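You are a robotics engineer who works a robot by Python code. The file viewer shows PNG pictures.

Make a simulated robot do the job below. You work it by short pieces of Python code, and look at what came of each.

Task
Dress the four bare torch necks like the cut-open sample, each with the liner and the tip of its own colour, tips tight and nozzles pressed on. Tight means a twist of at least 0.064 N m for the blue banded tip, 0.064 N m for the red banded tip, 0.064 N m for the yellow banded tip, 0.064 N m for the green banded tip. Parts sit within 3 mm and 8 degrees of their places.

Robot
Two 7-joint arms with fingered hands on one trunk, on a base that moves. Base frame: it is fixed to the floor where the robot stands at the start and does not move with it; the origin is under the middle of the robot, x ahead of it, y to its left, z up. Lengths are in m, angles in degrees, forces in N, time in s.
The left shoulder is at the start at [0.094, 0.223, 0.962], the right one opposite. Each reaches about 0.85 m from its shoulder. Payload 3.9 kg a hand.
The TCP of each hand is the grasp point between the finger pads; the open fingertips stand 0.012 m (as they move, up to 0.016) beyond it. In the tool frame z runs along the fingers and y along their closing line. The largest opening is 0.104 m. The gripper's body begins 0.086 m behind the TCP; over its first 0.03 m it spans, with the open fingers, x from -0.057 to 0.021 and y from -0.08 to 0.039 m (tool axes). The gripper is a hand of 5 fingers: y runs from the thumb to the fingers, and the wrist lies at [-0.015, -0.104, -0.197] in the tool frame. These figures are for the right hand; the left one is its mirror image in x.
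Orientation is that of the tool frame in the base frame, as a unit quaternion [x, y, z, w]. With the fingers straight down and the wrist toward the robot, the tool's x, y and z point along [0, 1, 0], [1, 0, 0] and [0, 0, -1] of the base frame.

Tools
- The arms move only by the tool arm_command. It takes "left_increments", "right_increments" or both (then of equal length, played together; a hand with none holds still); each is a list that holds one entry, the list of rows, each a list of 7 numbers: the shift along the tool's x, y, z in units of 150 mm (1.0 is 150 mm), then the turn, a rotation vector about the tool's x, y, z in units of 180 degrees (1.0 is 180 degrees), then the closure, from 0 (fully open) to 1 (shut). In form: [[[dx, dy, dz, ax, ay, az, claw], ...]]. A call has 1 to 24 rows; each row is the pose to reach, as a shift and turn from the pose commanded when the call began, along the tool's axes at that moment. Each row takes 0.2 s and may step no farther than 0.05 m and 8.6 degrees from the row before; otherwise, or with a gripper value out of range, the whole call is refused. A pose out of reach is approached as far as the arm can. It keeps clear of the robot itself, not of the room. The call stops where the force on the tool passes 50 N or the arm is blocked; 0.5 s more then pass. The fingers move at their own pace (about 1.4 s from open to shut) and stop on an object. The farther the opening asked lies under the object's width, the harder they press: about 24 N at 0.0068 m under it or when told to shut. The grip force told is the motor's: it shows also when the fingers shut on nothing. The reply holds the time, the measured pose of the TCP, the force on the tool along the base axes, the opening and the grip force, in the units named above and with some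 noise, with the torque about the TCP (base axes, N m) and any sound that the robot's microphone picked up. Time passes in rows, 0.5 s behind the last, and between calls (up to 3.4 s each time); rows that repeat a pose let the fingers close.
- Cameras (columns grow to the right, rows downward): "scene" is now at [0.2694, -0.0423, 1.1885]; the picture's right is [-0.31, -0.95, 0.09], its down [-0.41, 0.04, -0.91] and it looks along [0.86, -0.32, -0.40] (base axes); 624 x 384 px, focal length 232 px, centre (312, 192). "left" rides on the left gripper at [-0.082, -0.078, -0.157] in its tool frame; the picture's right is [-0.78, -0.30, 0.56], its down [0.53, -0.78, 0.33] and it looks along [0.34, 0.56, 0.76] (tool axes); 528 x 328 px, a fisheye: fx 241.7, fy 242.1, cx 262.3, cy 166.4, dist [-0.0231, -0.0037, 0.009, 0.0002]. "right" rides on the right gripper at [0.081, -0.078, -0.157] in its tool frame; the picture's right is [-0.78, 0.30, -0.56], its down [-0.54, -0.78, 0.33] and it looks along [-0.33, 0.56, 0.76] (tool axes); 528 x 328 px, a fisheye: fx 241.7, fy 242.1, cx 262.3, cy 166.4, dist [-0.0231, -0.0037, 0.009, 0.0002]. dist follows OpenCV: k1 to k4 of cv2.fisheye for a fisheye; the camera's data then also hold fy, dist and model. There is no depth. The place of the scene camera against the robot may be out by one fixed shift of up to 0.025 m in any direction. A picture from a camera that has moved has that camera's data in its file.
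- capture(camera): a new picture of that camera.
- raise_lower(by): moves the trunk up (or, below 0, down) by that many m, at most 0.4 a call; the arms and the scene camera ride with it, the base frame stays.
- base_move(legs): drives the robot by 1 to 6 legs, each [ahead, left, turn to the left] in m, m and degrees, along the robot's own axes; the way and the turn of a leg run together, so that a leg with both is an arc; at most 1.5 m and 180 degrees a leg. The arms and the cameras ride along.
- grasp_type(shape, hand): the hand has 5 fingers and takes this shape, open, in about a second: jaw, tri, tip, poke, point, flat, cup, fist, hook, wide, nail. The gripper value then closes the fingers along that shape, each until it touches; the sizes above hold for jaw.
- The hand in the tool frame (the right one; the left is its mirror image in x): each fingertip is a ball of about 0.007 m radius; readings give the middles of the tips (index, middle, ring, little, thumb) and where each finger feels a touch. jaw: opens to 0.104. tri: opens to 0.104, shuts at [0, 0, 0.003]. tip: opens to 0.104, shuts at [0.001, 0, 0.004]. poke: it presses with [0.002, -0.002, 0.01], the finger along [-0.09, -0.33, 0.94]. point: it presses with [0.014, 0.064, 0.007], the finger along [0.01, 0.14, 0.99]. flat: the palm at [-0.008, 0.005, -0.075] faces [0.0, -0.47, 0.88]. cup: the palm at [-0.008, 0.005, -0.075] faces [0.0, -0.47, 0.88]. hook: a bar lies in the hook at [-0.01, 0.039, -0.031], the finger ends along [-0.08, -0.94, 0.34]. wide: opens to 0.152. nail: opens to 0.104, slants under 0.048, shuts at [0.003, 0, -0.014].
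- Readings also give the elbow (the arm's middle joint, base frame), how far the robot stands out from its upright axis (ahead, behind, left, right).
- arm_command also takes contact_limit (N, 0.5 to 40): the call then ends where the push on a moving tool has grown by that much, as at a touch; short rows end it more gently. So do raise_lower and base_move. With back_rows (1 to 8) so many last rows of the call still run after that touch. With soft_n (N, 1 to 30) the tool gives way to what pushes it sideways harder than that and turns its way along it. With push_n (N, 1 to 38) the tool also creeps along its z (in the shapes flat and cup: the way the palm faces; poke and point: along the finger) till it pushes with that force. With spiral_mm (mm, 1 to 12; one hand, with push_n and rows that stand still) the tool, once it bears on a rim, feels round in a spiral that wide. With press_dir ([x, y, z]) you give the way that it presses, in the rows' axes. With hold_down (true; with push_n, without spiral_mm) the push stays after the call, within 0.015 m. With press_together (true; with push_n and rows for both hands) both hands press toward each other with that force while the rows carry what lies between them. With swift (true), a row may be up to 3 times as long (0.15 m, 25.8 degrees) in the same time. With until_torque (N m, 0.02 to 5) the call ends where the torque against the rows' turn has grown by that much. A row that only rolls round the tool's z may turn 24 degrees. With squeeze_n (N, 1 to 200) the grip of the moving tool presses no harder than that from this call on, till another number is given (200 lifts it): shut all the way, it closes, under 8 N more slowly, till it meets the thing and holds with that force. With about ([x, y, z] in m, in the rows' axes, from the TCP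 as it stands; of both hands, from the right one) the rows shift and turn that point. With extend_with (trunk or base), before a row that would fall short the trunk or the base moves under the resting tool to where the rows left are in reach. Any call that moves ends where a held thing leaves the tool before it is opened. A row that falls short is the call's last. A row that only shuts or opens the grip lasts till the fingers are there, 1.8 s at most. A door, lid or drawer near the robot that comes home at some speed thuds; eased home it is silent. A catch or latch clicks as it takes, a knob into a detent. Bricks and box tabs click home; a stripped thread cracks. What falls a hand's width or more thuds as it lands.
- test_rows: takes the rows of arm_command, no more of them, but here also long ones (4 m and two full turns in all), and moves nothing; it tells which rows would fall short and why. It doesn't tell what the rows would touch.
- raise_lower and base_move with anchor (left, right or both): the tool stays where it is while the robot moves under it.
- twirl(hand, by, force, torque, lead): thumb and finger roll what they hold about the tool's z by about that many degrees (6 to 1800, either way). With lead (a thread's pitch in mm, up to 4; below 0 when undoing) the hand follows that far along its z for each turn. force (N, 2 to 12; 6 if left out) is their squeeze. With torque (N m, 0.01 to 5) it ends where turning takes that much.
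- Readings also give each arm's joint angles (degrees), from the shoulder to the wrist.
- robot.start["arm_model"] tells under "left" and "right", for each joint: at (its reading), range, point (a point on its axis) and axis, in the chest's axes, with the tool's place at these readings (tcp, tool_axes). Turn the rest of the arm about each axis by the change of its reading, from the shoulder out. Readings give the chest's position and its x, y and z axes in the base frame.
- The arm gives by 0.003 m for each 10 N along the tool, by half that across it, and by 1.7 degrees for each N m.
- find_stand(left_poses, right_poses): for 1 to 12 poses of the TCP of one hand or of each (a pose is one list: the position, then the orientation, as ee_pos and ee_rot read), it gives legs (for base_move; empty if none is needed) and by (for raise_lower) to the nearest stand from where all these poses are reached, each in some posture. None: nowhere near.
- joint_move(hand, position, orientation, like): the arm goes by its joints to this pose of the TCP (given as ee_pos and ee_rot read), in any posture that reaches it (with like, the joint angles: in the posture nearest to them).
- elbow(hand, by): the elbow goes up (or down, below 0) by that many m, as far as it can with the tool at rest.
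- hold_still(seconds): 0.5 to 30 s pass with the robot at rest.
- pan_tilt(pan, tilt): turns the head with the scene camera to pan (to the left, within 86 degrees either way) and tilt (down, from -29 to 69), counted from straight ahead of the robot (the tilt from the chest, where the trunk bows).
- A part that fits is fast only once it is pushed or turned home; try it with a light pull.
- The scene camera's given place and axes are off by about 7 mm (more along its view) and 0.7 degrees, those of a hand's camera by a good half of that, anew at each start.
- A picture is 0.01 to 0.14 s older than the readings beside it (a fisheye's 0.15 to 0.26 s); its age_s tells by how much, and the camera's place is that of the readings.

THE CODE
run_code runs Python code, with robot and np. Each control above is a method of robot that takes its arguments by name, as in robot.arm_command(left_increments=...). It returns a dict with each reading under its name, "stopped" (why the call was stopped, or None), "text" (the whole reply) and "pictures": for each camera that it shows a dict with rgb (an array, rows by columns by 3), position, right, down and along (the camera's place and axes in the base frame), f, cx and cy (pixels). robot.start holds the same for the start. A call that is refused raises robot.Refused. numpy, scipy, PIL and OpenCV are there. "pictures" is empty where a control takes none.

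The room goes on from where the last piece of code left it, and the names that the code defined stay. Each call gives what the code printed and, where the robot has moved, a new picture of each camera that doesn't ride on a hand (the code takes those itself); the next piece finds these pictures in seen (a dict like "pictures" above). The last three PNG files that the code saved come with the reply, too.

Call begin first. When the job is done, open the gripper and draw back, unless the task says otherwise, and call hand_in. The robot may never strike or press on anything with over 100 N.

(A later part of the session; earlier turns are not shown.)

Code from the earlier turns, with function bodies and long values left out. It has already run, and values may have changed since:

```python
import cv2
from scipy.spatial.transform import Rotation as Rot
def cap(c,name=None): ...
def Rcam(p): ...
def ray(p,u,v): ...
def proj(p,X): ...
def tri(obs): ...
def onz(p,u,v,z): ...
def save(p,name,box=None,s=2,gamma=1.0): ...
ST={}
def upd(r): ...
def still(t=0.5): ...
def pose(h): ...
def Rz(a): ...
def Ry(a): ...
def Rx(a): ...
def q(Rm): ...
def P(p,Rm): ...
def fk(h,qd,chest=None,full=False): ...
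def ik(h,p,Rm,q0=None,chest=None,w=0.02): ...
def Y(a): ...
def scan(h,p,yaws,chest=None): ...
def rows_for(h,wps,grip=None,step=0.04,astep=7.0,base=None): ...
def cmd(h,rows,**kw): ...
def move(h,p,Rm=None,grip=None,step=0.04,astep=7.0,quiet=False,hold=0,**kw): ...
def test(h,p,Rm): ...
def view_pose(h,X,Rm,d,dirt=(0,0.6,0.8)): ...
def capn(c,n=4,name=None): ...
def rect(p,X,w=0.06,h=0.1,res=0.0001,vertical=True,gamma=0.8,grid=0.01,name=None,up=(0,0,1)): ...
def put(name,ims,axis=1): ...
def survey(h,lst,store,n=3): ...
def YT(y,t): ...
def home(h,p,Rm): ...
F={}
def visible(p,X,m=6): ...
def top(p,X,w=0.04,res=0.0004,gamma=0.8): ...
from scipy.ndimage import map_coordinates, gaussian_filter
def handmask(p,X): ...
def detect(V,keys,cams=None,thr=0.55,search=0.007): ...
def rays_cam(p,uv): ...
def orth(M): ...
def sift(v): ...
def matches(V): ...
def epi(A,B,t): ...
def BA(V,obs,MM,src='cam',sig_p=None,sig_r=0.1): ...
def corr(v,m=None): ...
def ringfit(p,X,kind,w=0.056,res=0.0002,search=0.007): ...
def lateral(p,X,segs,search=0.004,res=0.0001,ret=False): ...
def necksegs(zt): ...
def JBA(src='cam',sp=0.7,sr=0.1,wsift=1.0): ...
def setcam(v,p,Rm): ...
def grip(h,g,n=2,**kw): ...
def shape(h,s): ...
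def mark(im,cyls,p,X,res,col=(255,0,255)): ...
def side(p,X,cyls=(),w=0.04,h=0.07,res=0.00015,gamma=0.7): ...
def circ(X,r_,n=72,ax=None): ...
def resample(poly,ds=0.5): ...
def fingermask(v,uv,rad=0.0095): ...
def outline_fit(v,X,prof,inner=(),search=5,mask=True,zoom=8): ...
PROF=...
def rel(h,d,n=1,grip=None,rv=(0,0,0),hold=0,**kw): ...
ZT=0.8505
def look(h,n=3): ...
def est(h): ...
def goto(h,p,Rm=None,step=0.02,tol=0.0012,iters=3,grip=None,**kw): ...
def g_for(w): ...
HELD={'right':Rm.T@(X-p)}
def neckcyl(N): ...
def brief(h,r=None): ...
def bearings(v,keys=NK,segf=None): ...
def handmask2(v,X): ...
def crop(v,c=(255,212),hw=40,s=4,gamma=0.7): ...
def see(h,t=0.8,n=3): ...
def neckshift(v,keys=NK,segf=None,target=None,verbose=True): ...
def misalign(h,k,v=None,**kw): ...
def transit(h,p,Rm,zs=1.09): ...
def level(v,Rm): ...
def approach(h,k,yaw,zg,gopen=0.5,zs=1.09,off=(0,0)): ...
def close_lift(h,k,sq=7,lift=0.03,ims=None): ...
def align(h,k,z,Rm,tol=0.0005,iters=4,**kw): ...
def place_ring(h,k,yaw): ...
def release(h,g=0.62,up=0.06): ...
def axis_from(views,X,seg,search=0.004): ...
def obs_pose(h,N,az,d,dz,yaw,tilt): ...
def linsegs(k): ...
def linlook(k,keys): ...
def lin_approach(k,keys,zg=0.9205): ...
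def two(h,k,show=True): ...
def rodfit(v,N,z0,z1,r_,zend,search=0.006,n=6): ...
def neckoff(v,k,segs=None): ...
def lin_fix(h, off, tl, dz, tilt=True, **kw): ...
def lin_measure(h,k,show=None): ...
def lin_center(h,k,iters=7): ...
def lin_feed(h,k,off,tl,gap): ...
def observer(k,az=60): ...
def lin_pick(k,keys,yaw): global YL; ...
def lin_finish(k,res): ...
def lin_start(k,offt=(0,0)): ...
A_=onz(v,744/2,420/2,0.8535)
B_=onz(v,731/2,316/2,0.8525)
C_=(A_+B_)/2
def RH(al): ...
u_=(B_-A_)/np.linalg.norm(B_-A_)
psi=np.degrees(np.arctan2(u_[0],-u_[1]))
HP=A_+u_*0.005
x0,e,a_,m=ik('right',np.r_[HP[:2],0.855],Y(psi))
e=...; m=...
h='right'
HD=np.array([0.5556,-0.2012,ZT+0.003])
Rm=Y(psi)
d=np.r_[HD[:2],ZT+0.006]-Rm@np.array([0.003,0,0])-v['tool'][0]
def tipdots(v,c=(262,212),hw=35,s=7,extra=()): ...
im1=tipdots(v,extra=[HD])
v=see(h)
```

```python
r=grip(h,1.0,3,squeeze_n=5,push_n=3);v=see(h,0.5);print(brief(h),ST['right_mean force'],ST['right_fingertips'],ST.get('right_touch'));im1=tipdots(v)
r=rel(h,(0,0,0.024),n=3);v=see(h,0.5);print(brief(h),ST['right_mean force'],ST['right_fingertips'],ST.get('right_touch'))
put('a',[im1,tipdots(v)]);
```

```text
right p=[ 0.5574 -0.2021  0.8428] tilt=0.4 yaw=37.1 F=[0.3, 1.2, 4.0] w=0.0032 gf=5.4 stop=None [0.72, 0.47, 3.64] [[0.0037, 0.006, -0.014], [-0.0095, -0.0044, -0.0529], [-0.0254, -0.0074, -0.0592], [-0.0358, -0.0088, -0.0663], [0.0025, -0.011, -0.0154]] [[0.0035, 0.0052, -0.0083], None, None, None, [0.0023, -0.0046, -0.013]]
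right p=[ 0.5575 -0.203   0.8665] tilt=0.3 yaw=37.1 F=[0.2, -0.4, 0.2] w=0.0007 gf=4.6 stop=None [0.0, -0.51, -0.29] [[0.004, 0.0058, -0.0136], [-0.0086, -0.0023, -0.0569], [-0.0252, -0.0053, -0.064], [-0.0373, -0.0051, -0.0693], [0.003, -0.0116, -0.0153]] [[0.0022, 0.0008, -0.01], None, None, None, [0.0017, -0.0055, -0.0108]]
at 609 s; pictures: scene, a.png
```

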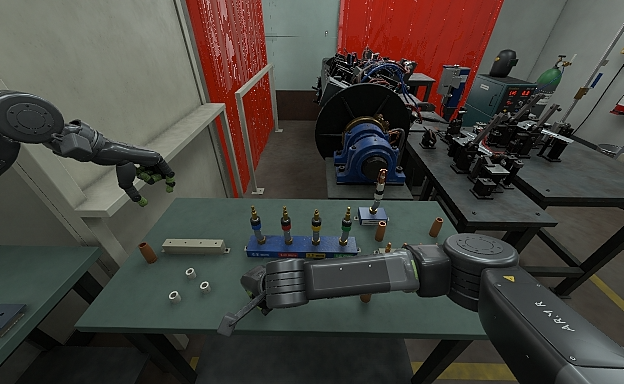

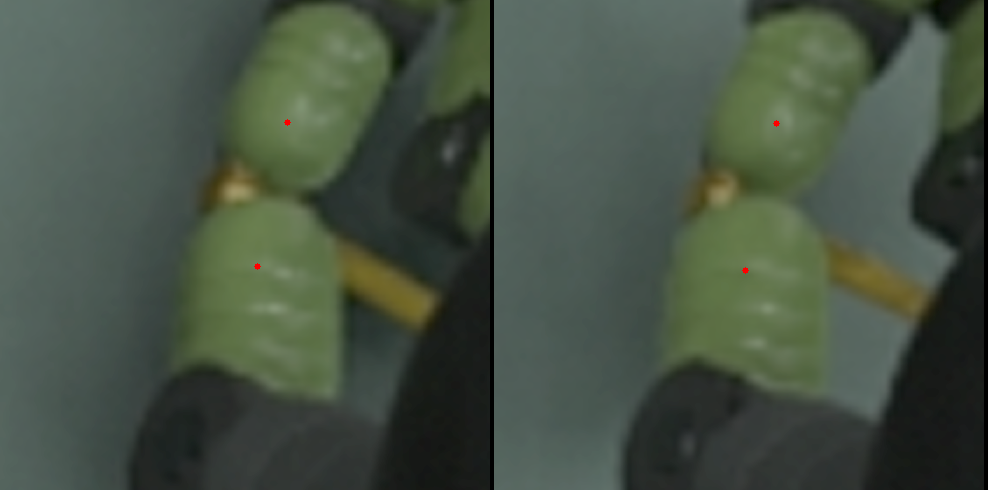

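```python
ims=[tipdots(v)]
for i in range(3):
    r=rel(h,(0,0,0.002 if i%2==0 else -0.002));v=see(h,3);print(brief(h),ST.get('right_touch'));ims.append(tipdots(v))
put('a',[put(None,ims[:2]),put(None,ims[2:])],0)
rows=rows_for(h,[((0.58,-0.27,1.0),Y(psi)),((0.58,-0.33,1.08),Y(psi)),((0.64,-0.35,1.125),RH(15)),((0.715,-0.35,1.11),RH(15))],None,0.06,12)
print(len(rows),robot.test_rows(right_increments=[rows])['text'])
```

```text
right p=[ 0.5574 -0.2026  0.8685] tilt=0.3 yaw=37.1 F=[-0.9, -0.3, -0.1] w=0.0006 gf=4.7 stop=None [[0.002, -0.0003, -0.0105], None, None, None, [0.0022, -0.0058, -0.0118]]
right p=[ 0.5575 -0.2038  0.8654] tilt=0.3 yaw=37.1 F=[0.6, 0.6, 0.0] w=0.0007 gf=4.6 stop=None [[0.0009, -0.0004, -0.0101], None, None, None, [0.0013, -0.0042, -0.0121]]
right p=[ 0.557  -0.2022  0.8678] tilt=0.3 yaw=37.1 F=[-0.5, 0.3, -0.1] w=0.0012 gf=4.9 stop=None [[0.0012, 0.0004, -0.0098], None, None, None, [0.0018, -0.0048, -0.0116]]
19 every row is in reach
right fingertips at the last pose, as now bent (base frame): [[0.704, -0.358, 1.113], [0.66, -0.363, 1.101], [0.653, -0.361, 1.084], [0.647, -0.362, 1.072], [0.699, -0.343, 1.112]]
at 619 s; pictures: scene, a.png
```

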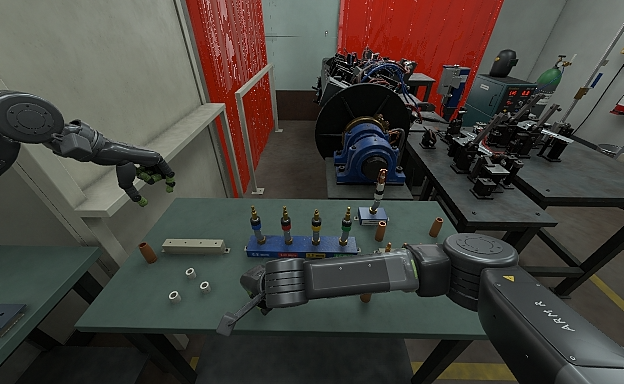

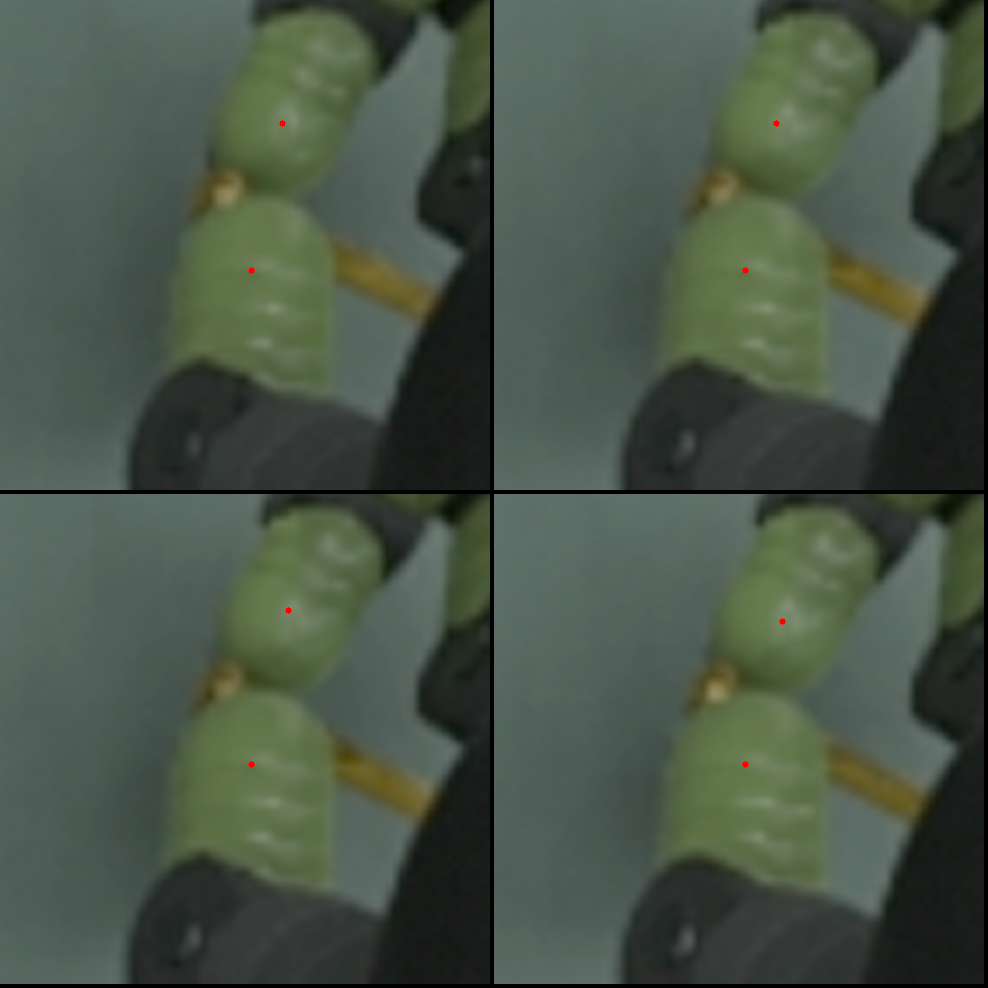

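```python
pl,Rl=obs_pose('left',F['Ny'],-72,0.21,0.15,-47,24);print(pl,ik('left',pl,Rl))
r=move(h,(0.585,-0.28,1.0),Y(psi),step=0.03,quiet=True)
r=move(h,(0.60,-0.35,1.12),Y(psi),step=0.03,quiet=True)
r=move(h,(0.665,-0.355,1.13),RH(15),astep=6);print(ST['right_joint angles'],ST['right_elbow'],ST.get('right_touch'))
shape('left','tip');grip('left',0.9)
transit('left',pl,Rl,zs=1.1);print(ST['left_joint angles'])
w=see('left');v=look('right');save(w,'a');save(v,'b')
```

```text
[ 0.793  -0.1939  1.0668] (array([ 64.8931,  41.5408, -50.1414,  89.2675,  73.6555, -49.5619,  -5.0602]), np.float64(0.00027664105890995905), np.float64(0.00011671865300023249), np.float64(54.732493158719876))
right p=[ 0.6636 -0.3551  1.1297] tilt=90.1 yaw=-75.2 F=[-0.1, -0.2, -0.7] w=0.001 gf=5.2 stop=None err 1.4
[41.9, 9.4, -62.1, 118.3, -47.0, -98.8, 147.9] [0.3775, -0.5607, 0.9697] [[0.0008, 0.0008, -0.0084], None, None, None, [0.0022, -0.006, -0.0112]]
[64.0, 42.1, -49.3, 90.0, 73.7, -49.3, -5.0]
at 635 s; pictures: scene, a.png, b.png
```

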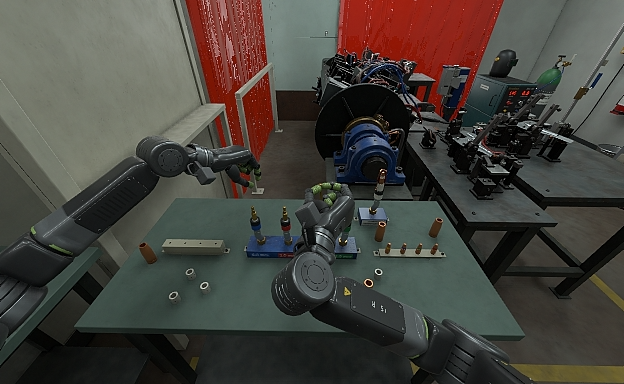

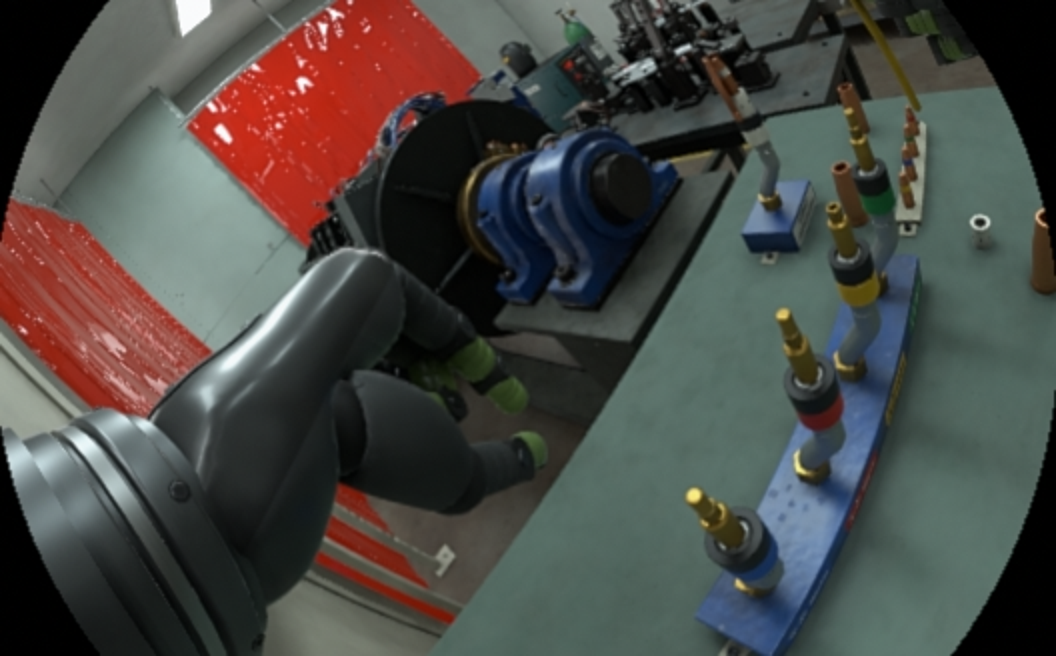

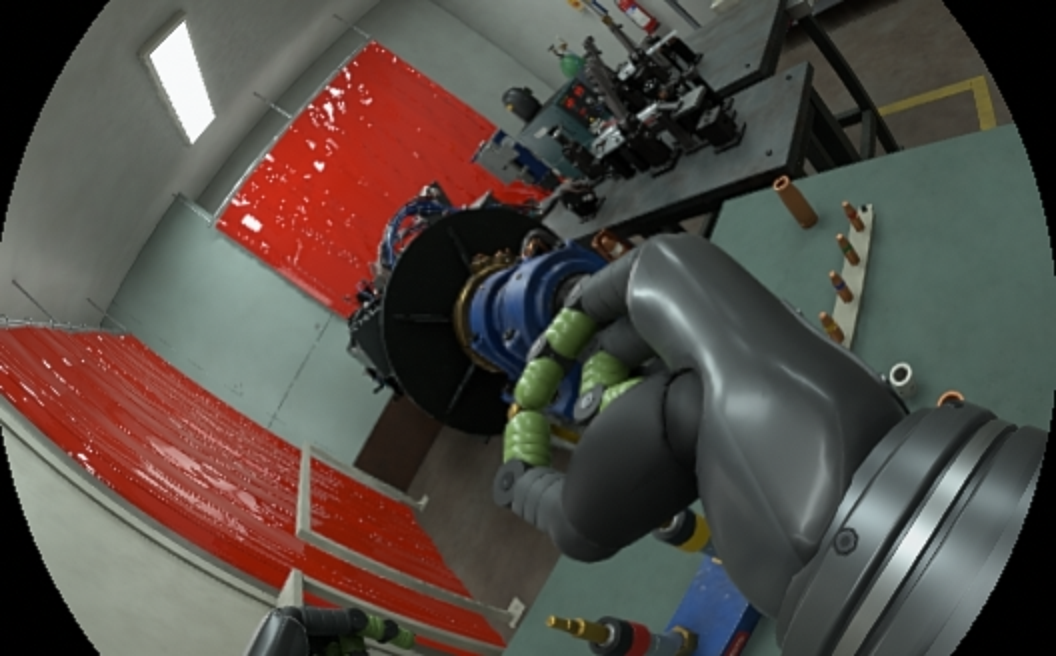

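```python
p,Rm=v['tool'];PIN=np.array([0.002,-0.0025,-0.010]);Xp=p+Rm@PIN;print(Xp)
def line(im_v,pts,c,hw,s):
    im=crop(im_v,c,hw,s).copy()
    for t in pts:
        u=(proj(im_v,t)-np.array(c)+hw)*s;cv2.circle(im,(int(u[0]),int(u[1])),2,(255,0,0),-1)
    return im
put('a',[side(w,Xp+[0,0,-0.04],[(Xp[0],Xp[1],Xp[2]-0.067,.002)],w=0.06,h=0.11,res=0.00018),line(v,[Xp+[0,0,-z] for z in np.arange(-0.005,0.07,0.005)],(270,215),35,8)]);
```

```text
[ 0.6529 -0.3553  1.1329]
at 635 s; pictures: a.png
```

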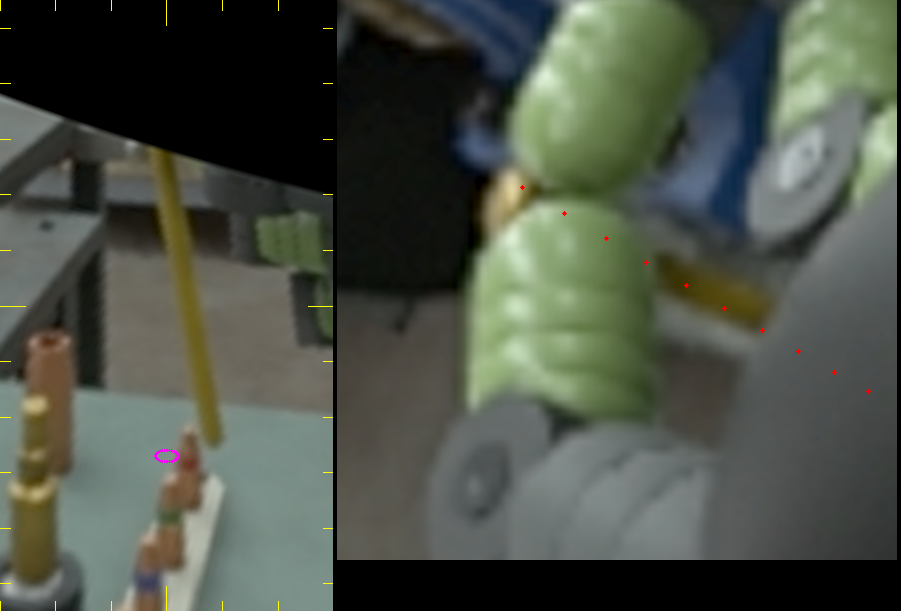

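```python
def rect_pt(v,X,px,py,w_,h_,res):
    d=X-v['position'];ex=np.cross(d,[0,0,1.]);ex/=np.linalg.norm(ex)
    return X+ex*(px-round(w_/res)/2)*res+np.array([0,0,1.])*(round(h_/res)/2-py)*res
def plane(o,d1,d2):
    n=np.cross(d1,d2);n/=np.linalg.norm(n);return n,n@o
Xc=Xp+[0,0,-0.04]
a1,a2=[rect_pt(w,Xc,*q_,0.06,0.11,0.00018)-w['position'] for q_ in((161,152),(212,441))]
b1,b2=[ray(v,270-35+(x-337)/8,215-35+y/8)[1] for x,y in((506,208),(765,311))]
n1,c1=plane(w['position'],a1,a2);n2,c2=plane(v['position'],b1,b2)
ax=np.cross(n1,n2);ax*=np.sign(ax[2])/np.linalg.norm(ax)
END=w['position']+a2*(c2-n2@w['position'])/(n2@a2)
print('axis',ax,'end',END,'in tool',Rm.T@(END-p),Rm.T@ax,'head',Rm.T@(END+ax*0.066-p))
ENDt=Rm.T@(END-p);AXt=Rm.T@ax
rv=np.cross(ax,[0,0,1.]);Rn=Rot.from_rotvec(rv/np.linalg.norm(rv)*np.arcsin(np.linalg.norm(rv))).as_matrix()@Rm
N=F['Ny'];pn=N+[0,0,0.012]-Rn@ENDt;print(Rn,pn,ik(h,pn,Rn),ik(h,pn-[0,0,0.06],Rn));print(test(h,pn,Rn))
```

```text
axis [0.1586 0.1143 0.9807] end [ 0.645  -0.362   1.0653] in tool [-0.0655  0.0018 -0.0193] [ 0.981  -0.0676  0.1818] head [-0.0008 -0.0027 -0.0073]
[[-0.1582  0.2628  0.9518]
 [-0.1121 -0.9625  0.2471]
 [ 0.981  -0.0676  0.1818]] [ 0.709  -0.3538  1.1053] (array([ 24.0304,  -3.1664, -43.4281, 104.6026, -66.5952, -67.7836, 156.6504]), np.float64(0.00900623391200405), np.float64(0.002691833192742387), np.float64(15.349625591944971)) (array([ 19.0468,  -2.2183, -43.4786,  98.4284, -73.5904, -63.5345, 167.1494]), np.float64(0.013209156349641931), np.float64(0.003936820569491177), np.float64(4.850552332633072))
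every row is in reach
right fingertips at the last pose, as now bent (base frame): [[0.698, -0.362, 1.107], [0.656, -0.364, 1.088], [0.651, -0.361, 1.07], [0.647, -0.36, 1.057], [0.692, -0.347, 1.106]]
at 635 s; pictures: scene
```

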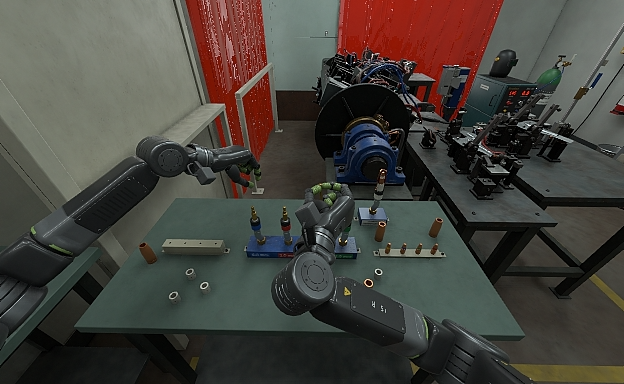

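```python
Rn=Rz(5)@Rn;pn=N+[0,0,0.014]-Rn@ENDt
print(robot.test_rows(right_increments=[rows_for(h,[(pn,Rn),(pn-[0,0,0.045],Rn)],None,0.03,5)])['text'][:200])
r=move(h,pn+[0,0,0.012],Rn,step=0.02,astep=4,quiet=True);r=move(h,pn,Rn,step=0.01);print(ST['right_joint angles'],ST['right_elbow'],ST.get('right_touch'))
PA=obs_pose('left',N,-90,0.21,0.15,-63,24);PB=obs_pose('left',N,-56,0.22,0.15,-33,24)
print(ik('left',*PA),ik('left',*PB))
def sideviews(order):
    out={}
    for nm in order:
        P_=PA if nm=='A' else PB
        if np.linalg.norm(pose('left')[0]-P_[0])>0.008: move('left',P_[0],P_[1],step=0.03,astep=5,quiet=True)
        out[nm]=see('left',0.8)
    return out
vs=sideviews('AB')
put('a',[side(vs[k],N+[0,0,0.025],[],w=0.05,h=0.12,res=0.00016) for k in 'AB']);
```

```text
every row is in reach
right fingertips at the last pose, as now bent (base frame): [[0.699, -0.362, 1.064], [0.657, -0.368, 1.045], [0.652, -0.365, 1.027], [0.648, -0.365, 1.014], [0.692, -0.348, 1.06
right p=[ 0.7074 -0.3538  1.1059] tilt=100.5 yaw=-69.4 F=[0.2, -1.0, -0.2] w=0.0002 gf=5.5 stop=None err 2.3
[39.9, 12.6, -61.6, 108.2, -50.3, -82.3, 167.7] [0.3654, -0.5792, 0.9603] [[0.001, 0.0016, -0.0081], None, None, None, [0.0022, -0.0046, -0.0107]]
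(array([ 69.7042,  25.199 , -41.2525,  59.1301,  89.5293, -61.9275, -42.0047]), np.float64(0.0008584353559819281), np.float64(0.0003438478966577346), np.float64(48.198957440962786)) (array([ 65.238 ,  52.3512, -57.311 , 110.0169,  51.1227, -50.9238,  30.8425]), np.float64(0.0017132025793494842), np.float64(0.0001700776045533237), np.float64(33.983081148600306))
at 643 s; pictures: scene, a.png
```

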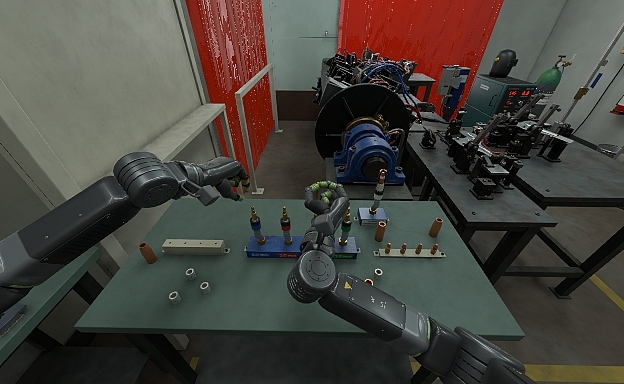

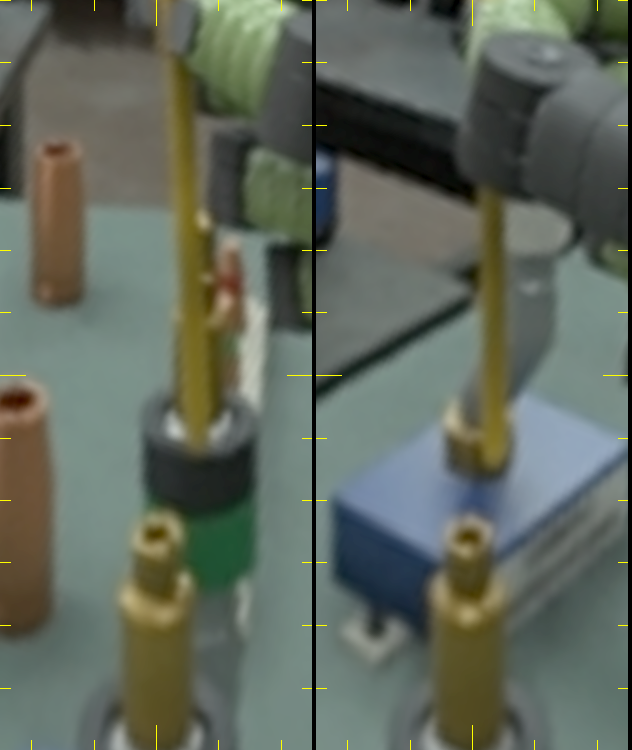

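```python
def fix_h(off,tl,dz,tilt=True,**kw):
    p,Rm=pose('right');rv=np.array([tl[1],-tl[0],0]) if tilt else np.zeros(3)
    assert np.linalg.norm(rv)<0.12 and np.linalg.norm(off)<0.01
    d=np.r_[-np.array(off),dz]-np.cross(rv,Rm@ENDt)
    return rel('right',d,n=max(2,int(abs(dz)/0.003)+1),rv=np.degrees(rv),**kw)
fix_h(np.array([-0.0063,0.0024]),np.radians([2.9,-3.2]),-0.006);print(brief('right'),ST['right_joint angles'])
PA=obs_pose('left',N,-82,0.21,0.15,-56,24);PB=obs_pose('left',N,-48,0.22,0.15,-27,24)
def yrod(v,N,z0,z1):
    res=0.0001;X=np.r_[N[:2],(z0+z1)/2];im=rect(v,X,0.03,z1-z0,res,gamma=1.0,grid=0).astype(np.float32)
    y=np.minimum(im[...,0],im[...,1])-im[...,2];H,Wd=y.shape
    k=np.zeros(81,np.float32);k[:]=-1;k[20:61]=0;k[20:61]=40/41.
    sc=cv2.filter2D(y,-1,k[None]);best=(-1e9,)
    zz=(H/2-np.arange(0,H,5))*res+X[2]-z0;rows=np.arange(0,H,5)
    for sl in np.radians(np.arange(-8,8.01,0.1)):
        xs=np.arange(70,230,0.5)[:,None]+sl*zz[None]/res
        val=map_coordinates(sc,[np.broadcast_to(rows,xs.shape),xs],order=1,mode='nearest');val=np.sqrt(np.maximum(val,0)).mean(1);i=np.argmax(val)
        if val[i]>best[0]:best=(val[i],sl,(70+0.5*i-Wd/2)*res)
    d=N-v['position'];ex=np.cross(d,[0,0,1.]);ex/=np.linalg.norm(ex)
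    return best[2],best[1],ex
def ymeasure(order,gap):
    vs=sideviews(order);A=[];y=[];t=[];ims=[]
    for k in 'AB':
        x=vs[k];z0=N[2]+max(gap,0)+0.004;o,sl,ex=yrod(x,N,z0,N[2]+gap+(0.05 if k=='A' else 0.036));o-=sl*0.004;no=neckoff(x,'Ny')
        A.append(ex[:2]);y.append(o-no);t.append(sl)
        im=side(x,N+[0,0,0.02],[],w=0.03,h=0.1,res=0.00013);H,Wd=im.shape[:2]
        for z in np.arange(0,0.05,0.005): cv2.circle(im,(int(round(Wd/2+(o+sl*z)/0.00013)),int(round(H/2-(max(gap,0)+z-0.02)/0.00013))),1,(255,0,0),-1)
        cv2.circle(im,(int(round(Wd/2+no/0.00013)),int(round(H/2+0.04/0.00013))),2,(255,0,0),-1);ims.append(im)
    off=np.linalg.solve(A,y);tl=np.linalg.solve(A,t);print(' seen',(np.array(y)*1000).round(2),'off',(off*1000).round(2),'lean',np.degrees(tl).round(1),ST['right_width'],ST['right_finger_force'])
    return off,tl,ims
off,tl,ims=ymeasure('BA',0.008);put('a',ims);
```

```text
right p=[ 0.7111 -0.3513  1.1009] tilt=102.2 yaw=-69.3 F=[0.5, 0.7, -0.1] w=0.0003 gf=5.3 stop=None [37.7, 12.2, -60.9, 105.3, -56.0, -78.0, 168.7]
 seen [-0.13 -1.08] off [-0.11  1.74] lean [ 1.1 -0.8] 0.0003 5.3
at 648 s; pictures: scene, a.png
```

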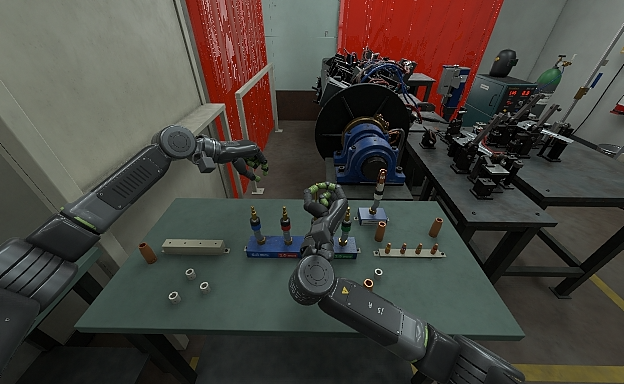

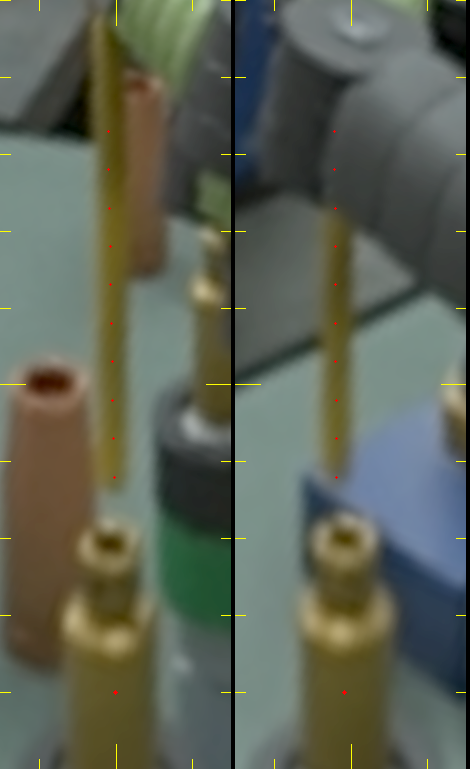

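```python
def yel(im):
    im=im.astype(np.float32);return np.maximum((im[...,1]-im[...,2])-np.maximum(0,im[...,0]-im[...,1]),0)
def ypost(v,N,z0=-0.030,z1=-0.019,r_=0.006):
    res=0.0001;y=yel(rect(v,N+[0,0,(z0+z1)/2],0.03,z1-z0,res,gamma=1.0,grid=0)).mean(0);y=gaussian_filter(y,2);g=np.gradient(y)
    a=(np.arange(len(y))-len(y)/2)*res;offs=np.arange(-0.003,0.003,0.00005)
    return offs[np.argmax(np.interp(offs-r_,a,gaussian_filter(g,3))-np.interp(offs+r_,a,gaussian_filter(g,3)))]
neckoff_edge=neckoff
def neckoff(v,k,segs=None): return ypost(v,F[k])
fix_h(np.array([-0.0008,0.0025]),tl,-0.005,tilt=False)
off,tl,ims=ymeasure('AB',0.0035);put('a',ims);print(brief('right'),ST['right_joint angles'])
```

```text
seen [0.86 0.7 ] off [-0.85 -0.1 ] lean [ 1.  -1.1] 0.0003 5.1
right p=[ 0.7116 -0.3532  1.0951] tilt=102.2 yaw=-69.3 F=[0.4, -0.4, -1.0] w=0.0003 gf=5.1 stop=None [37.3, 12.6, -60.9, 105.0, -56.4, -77.5, 169.5]
at 652 s; pictures: scene, a.png
```

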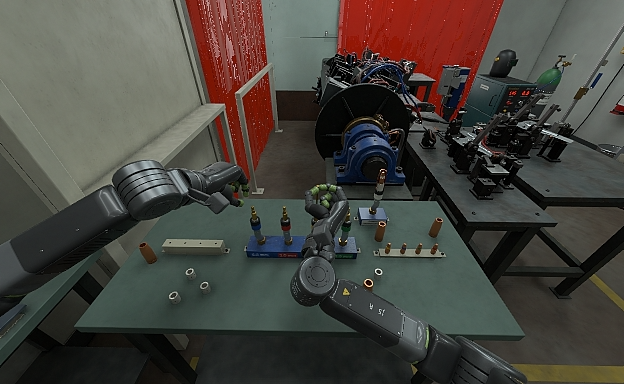

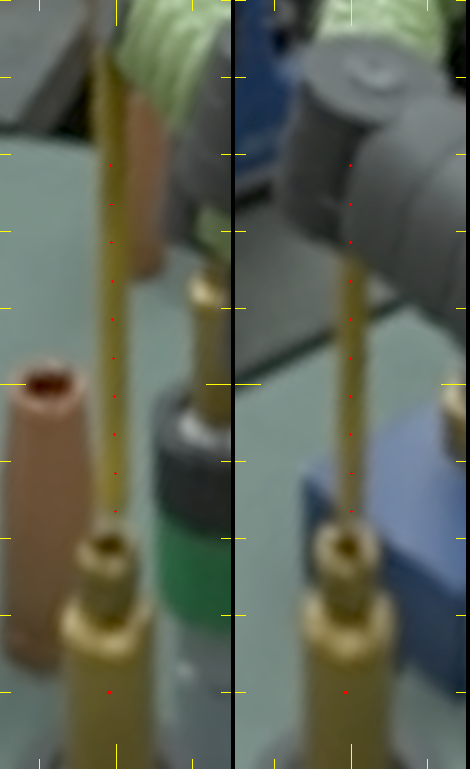

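```python
order='BA'
for it in range(4):
    fix_h(off*0.85,tl,0.0,tilt=False)
    off,tl,ims=ymeasure(order,0.003);order=order[::-1]
    if np.linalg.norm(off)<0.00065: break
if np.linalg.norm(off)<0.00065:
    r=rel('right',(0,0,-0.008),n=8,contact_limit=1.5);print(brief('right'),ST['right_joint angles'])
    off,tl,ims2=ymeasure(order,-0.005);order=order[::-1];ims+=ims2
put('a',ims);
```

```text
left p=[ 0.8202 -0.2087  1.0702] tilt=23.7 yaw=-55.7 F=[0.4, 1.1, 0.1] w=0.0076 gf=0.1 stop=None err 3.5
 seen [-0.18 -0.2 ] off [0.16 0.12] lean [ 0.4 -0.4] 0.0003 5.2
right p=[ 0.7137 -0.3545  1.0893] tilt=102.2 yaw=-69.3 F=[-0.2, -0.1, -0.7] w=0.0003 gf=5.1 stop=None [36.7, 12.6, -61.0, 104.1, -57.2, -76.9, 170.7]
 seen [-0.59 -0.01] off [ 0.7  -0.76] lean [ 0.9 -0.1] 0.0003 5.5
at 661 s; pictures: scene, a.png
```

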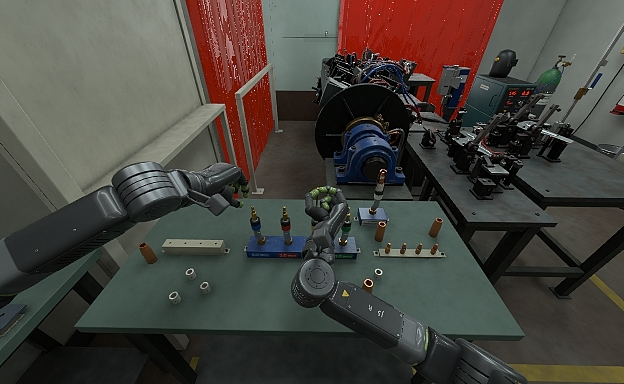

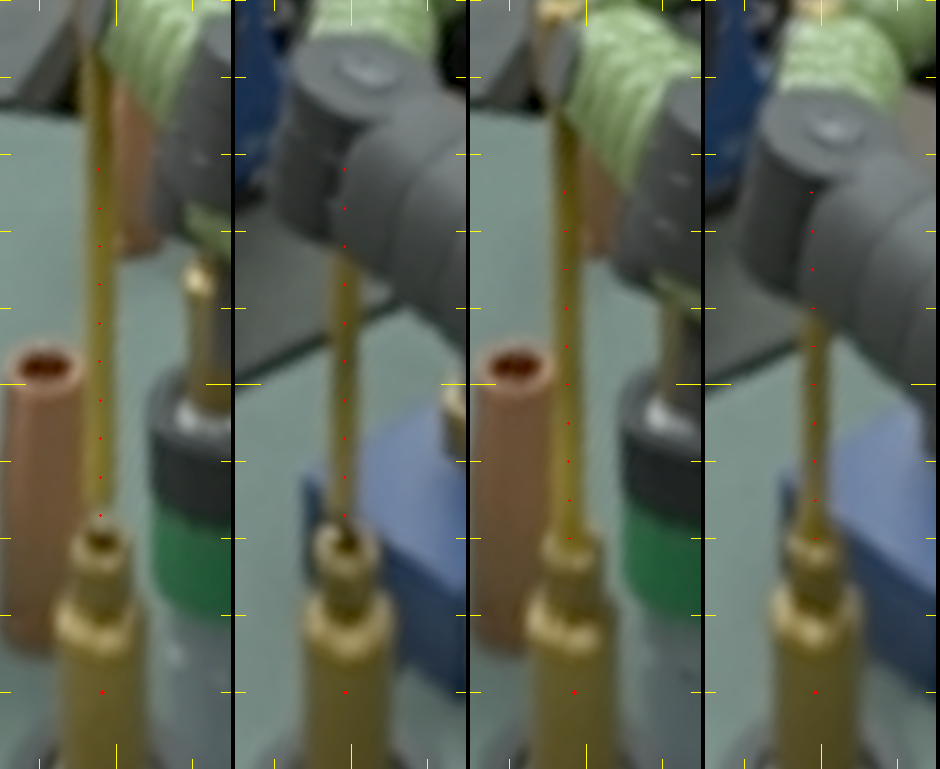

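```python
ims=[]
for i,c in enumerate([(-0.0006,0.0003),(0,0),(0,0)]):
    r=rel('right',(c[0],c[1],-0.009),n=6,contact_limit=2);x=see('left');print(brief('right'),ST['right_mean force'],ST['right_joint angles'],ST['right_elbow'])
    ims.append(side(x,N+[0,0,0.02],[],w=0.04,h=0.1,res=0.00014))
    if r['stopped'] or np.linalg.norm(ST['right_mean force'])>1.5: break
put('a',ims);
```

```text
right p=[ 0.711  -0.3534  1.0796] tilt=102.2 yaw=-69.3 F=[-0.1, -0.2, 0.2] w=0.0003 gf=5.1 stop=None [0.32, -0.18, -0.04] [35.9, 12.6, -61.4, 103.3, -58.3, -76.6, 171.9] [0.3454, -0.5785, 0.9479]
right p=[ 0.7127 -0.3546  1.0702] tilt=102.2 yaw=-69.3 F=[0.1, 0.3, -0.9] w=0.0002 gf=4.7 stop=None [0.05, 0.25, 0.12] [34.3, 12.4, -60.5, 102.4, -59.7, -75.2, 172.6] [0.3403, -0.5748, 0.9455]
right p=[ 0.7111 -0.3531  1.0615] tilt=102.2 yaw=-69.3 F=[0.5, 1.5, -0.4] w=0.0002 gf=5.2 stop=None [-0.05, 0.3, 0.73] [31.3, 11.1, -58.0, 101.4, -62.4, -72.3, 172.7] [0.3298, -0.5656, 0.9329]
at 668 s; pictures: scene, a.png
```

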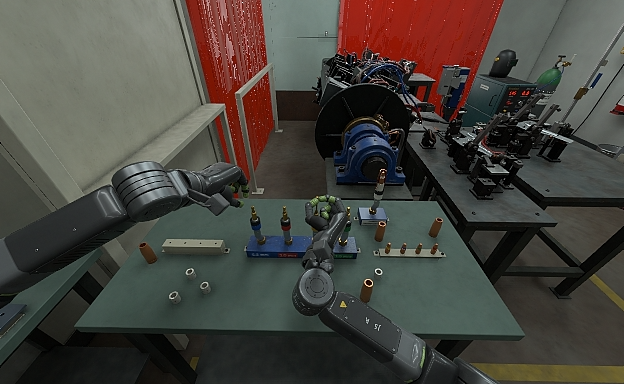

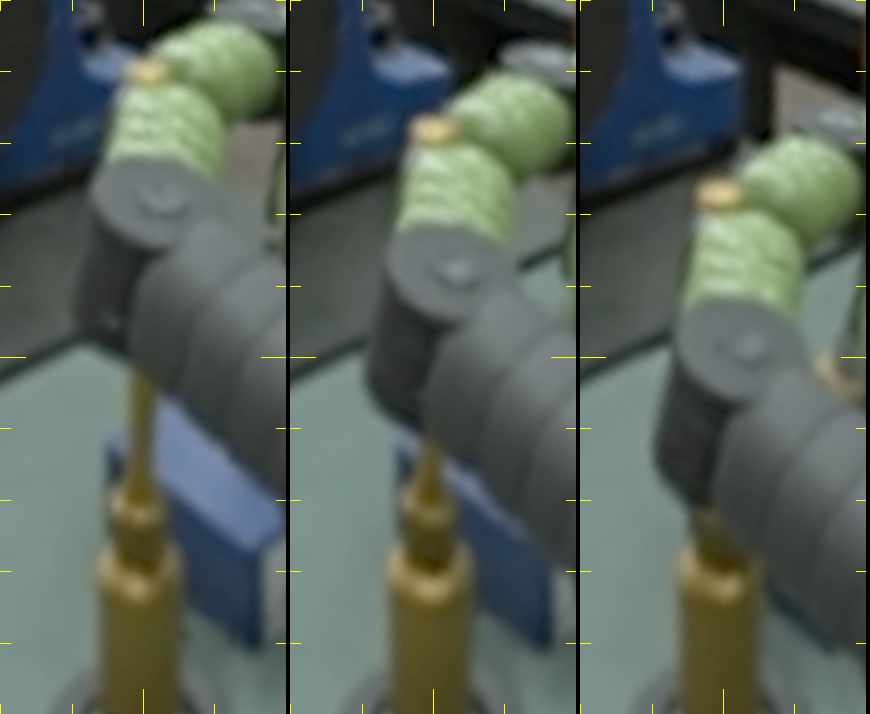

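```python
grip('right',0.8,2);x0=see('left')
r=rel('right',(-0.03,-0.01,0.03),n=4,contact_limit=4);r=rel('right',(-0.02,0,0.05),n=3)
x=see('left');print(brief('right'))
put('a',[side(x0,N+[0,0,0.02],[],w=0.04,h=0.1,res=0.00014)]+[side(x,F[k]+[0,0,-0.015],[],w=0.04,h=0.1,res=0.00014) for k in('Nr','Ny','Ng')]);
```

```text
right p=[ 0.6623 -0.3656  1.1417] tilt=102.3 yaw=-69.3 F=[0.6, 0.0, -0.8] w=0.0212 gf=0.0 stop=None
at 675 s; pictures: scene, a.png
```

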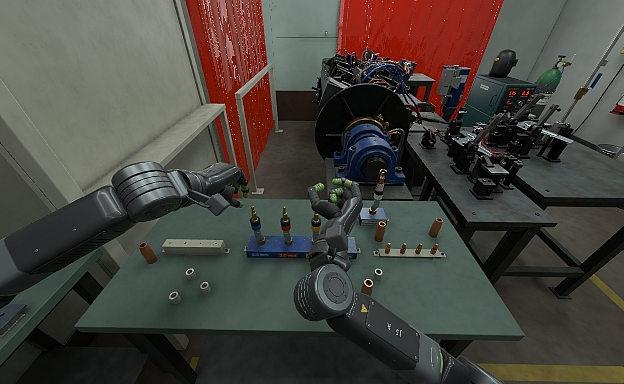

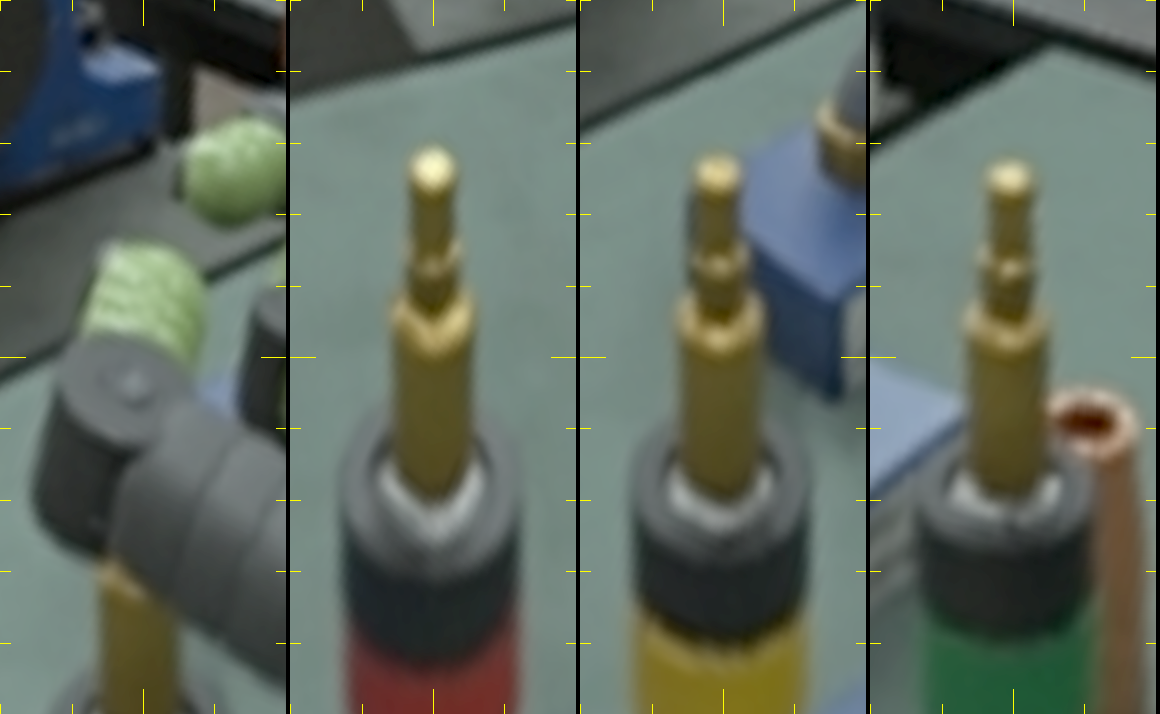

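```python
neckoff=neckoff_edge
transit('left',(0.68,-0.02,1.10),Y(-35),zs=1.1)
h='right'
r=move(h,(0.61,-0.40,1.15),Y(35),astep=6);print(ST['right_joint angles'],ST['right_elbow'])
shape(h,'tri');grip(h,0.45)
for y in(0,20,40,60): print(y,[(k,(Y(y).T@(F[k]-np.r_[F['w4'][:2],ZT+0.0185])*1000).round()) for k in('n2','n3','Ng')])
```

```text
right p=[ 0.6102 -0.3959  1.148 ] tilt=0.4 yaw=35.0 F=[0.6, 1.2, 0.0] w=0.0212 gf=0.0 stop=None err 4.6
[98.8, 39.9, -73.7, 109.2, 84.0, -76.2, 30.6] [0.4002, -0.7264, 1.2496]
0 [('n2', array([ 50., -55., -47.])), ('n3', array([-48., 133., -47.])), ('Ng', array([  81.,   78., -157.]))]
20 [('n2', array([ 66., -34., -47.])), ('n3', array([-91., 109., -47.])), ('Ng', array([  49.,  101., -157.]))]
40 [('n2', array([ 74., -10., -47.])), ('n3', array([-122.,   71.,  -47.])), ('Ng', array([  12.,  112., -157.]))]
60 [('n2', array([ 73.,  16., -47.])), ('n3', array([-139.,   25.,  -47.])), ('Ng', array([ -27.,  109., -157.]))]
at 684 s; pictures: scene
```

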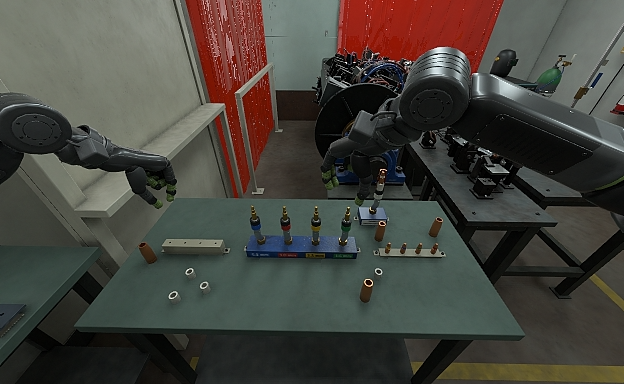

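```python
ims=approach(h,'w4',18,ZT+0.0185,gopen=0.58)
v=close_lift(h,'w4',ims=ims)
```

```text
right p=[ 0.6185 -0.5116  0.904 ] tilt=0.1 yaw=17.8 F=[0.0, 0.1, 0.1] w=0.0563 gf=0.0 stop=None err 4.5
w4 [ 0.6147 -0.5135  0.873 ] 1.65
  left [  0.9   0.  -11.9]
  left [1.2 0.2 0.5]
  left [0.1 0.1 0.7]
right p=[ 0.6144 -0.514   0.8675] tilt=0.1 yaw=17.8 F=[-0.7, 0.8, -0.8] w=0.0131 gf=4.7 stop=None [[0.0067, 0.009, 0.0043], [-0.0056, 0.0093, 0.0045], None, None, [0.0004, -0.0089, 0.0036]]
held [ 0.7  0.6 -4.8] right p=[ 0.6155 -0.5133  0.8997] tilt=0.1 yaw=17.8 F=[0.3, -1.2, 0.0] w=0.0135 gf=4.4 stop=None
at 699 s; pictures: scene, a.png
```

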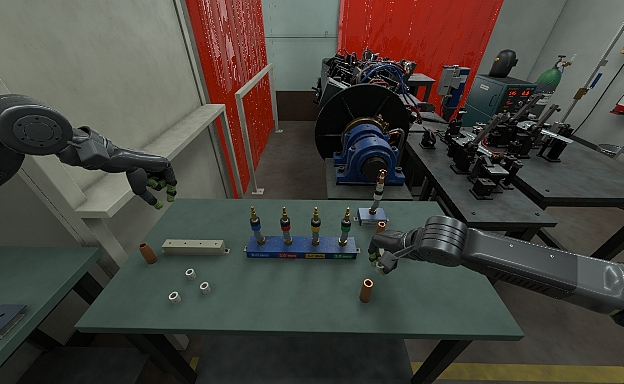

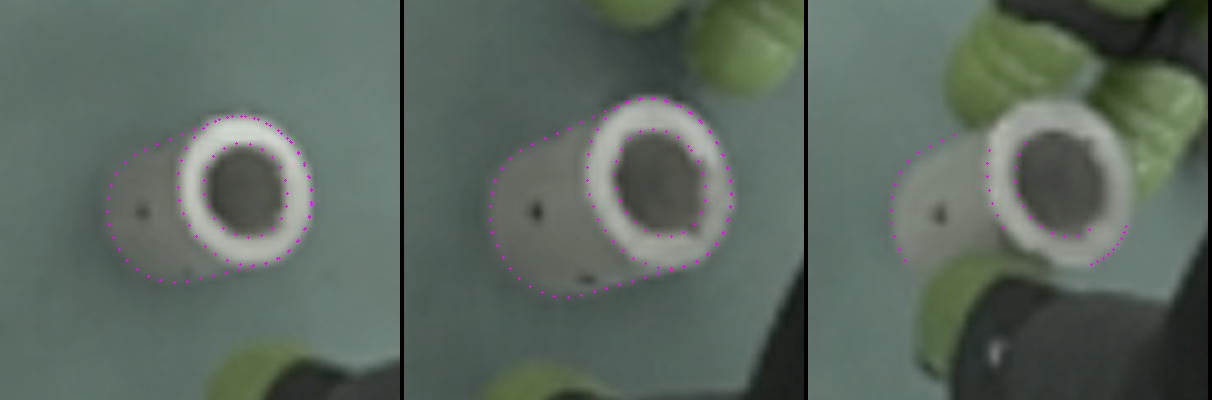

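```python
def recheck(h,c,v):
    p,Rm=v['tool'];X,s,im=outline_fit(v,p+Rm@HELD[h],*PROF[c],search=3);n=Rm.T@(X-p);print(' held now',(n*1000).round(1))
    if np.linalg.norm(n-HELD[h])<0.0025: HELD[h]=n
    return im
def place_white(h,k,yaw):
    N=F[k];Rm=Y(yaw);Hh=0.0225
    transit(h,np.r_[N[:2],N[2]+0.011+Hh+0.012]-Rm@HELD[h],Rm,zs=1.09)
    imh=recheck(h,'w',see(h))
    e,v=align(h,k,N[2]+0.011+Hh+0.004,Rm,tol=0.0012)
    z1=N[2]-0.010+0.003+Hh
    r=rel(h,np.r_[e[:2],z1-(N[2]-e[2])],n=8,contact_limit=3)
    if r['stopped']: print('early stop',brief(h));put('a',[crop(see(h),hw=50)]);return False
    e,v=align(h,k,z1,Rm,tol=0.0006);im0=crop(v,hw=50)
    r=rel(h,(0,0,-0.029),n=15,contact_limit=3)
    e,v=misalign(h,k);print(brief(h)[:110],ST[h+'_mean force']);put('a',[imh,im0,crop(v,hw=50)])
    return N[2]-e[2]<1.0175
ok=place_white(h,'Ng',30);print(ok)
```

```text
held now [-0.4  0.1 -4.8]
 shift [-0.76  0.86] res [('Ny', -0.3), ('Ng', 0.0)]
 part at [ 0.6914 -0.4325  1.0729] lateral error mm [0.33 0.59]
 shift [0.77 0.12] res [('Nb', 0.5), ('Nr', 1.0), ('Ny', -0.7), ('Ng', 0.0)]
 part at [ 0.6924 -0.4322  1.0627] lateral error mm [ 0.82 -0.45]
 shift [ 0.42 -0.35] res [('Nb', 0.7), ('Nb', 0.8), ('Ny', -0.5), ('Ng', 0.1)]
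 part at [ 0.6916 -0.4331  1.0382] lateral error mm [ 1.28 -0.02]
 shift [-0.08 -0.21] res [('Nb', 0.2), ('Nb', 0.3), ('Ny', -0.7), ('Ng', 0.1)]
 part at [ 0.6917 -0.4334  1.0417] lateral error mm [0.64 0.33]
 shift [-0.12 -0.29] res [('Nb', 0.1), ('Nb', 0.2), ('Ny', -0.7), ('Ng', 0.1)]
 part at [ 0.6917 -0.4334  1.0416] lateral error mm [0.6  0.25]
 shift [ 0.57 -0.26] res [('Nb', 0.3), ('Ny', 0.8), ('Ny', -0.7), ('Ng', -0.0)]
 part at [ 0.6935 -0.4326  1.041 ] lateral error mm [-0.48 -0.5 ]
 shift [-0.16  0.78] res [('Nb', 0.6), ('Nr', 0.1), ('Nr', -0.2), ('Ny', 0.1), ('Ny', -0.2)]
 part at [ 0.6935 -0.4325  1.0162] lateral error mm [-1.25  0.46]
right p=[ 0.6939 -0.4323  1.0108] tilt=0.2 yaw=30.3 F=[0.9, 0.2, 0.6] w=0.0105 gf=6.9 stop=None [0.44, -0.89, 1.1]
True
at 717 s; pictures: scene, a.png
```

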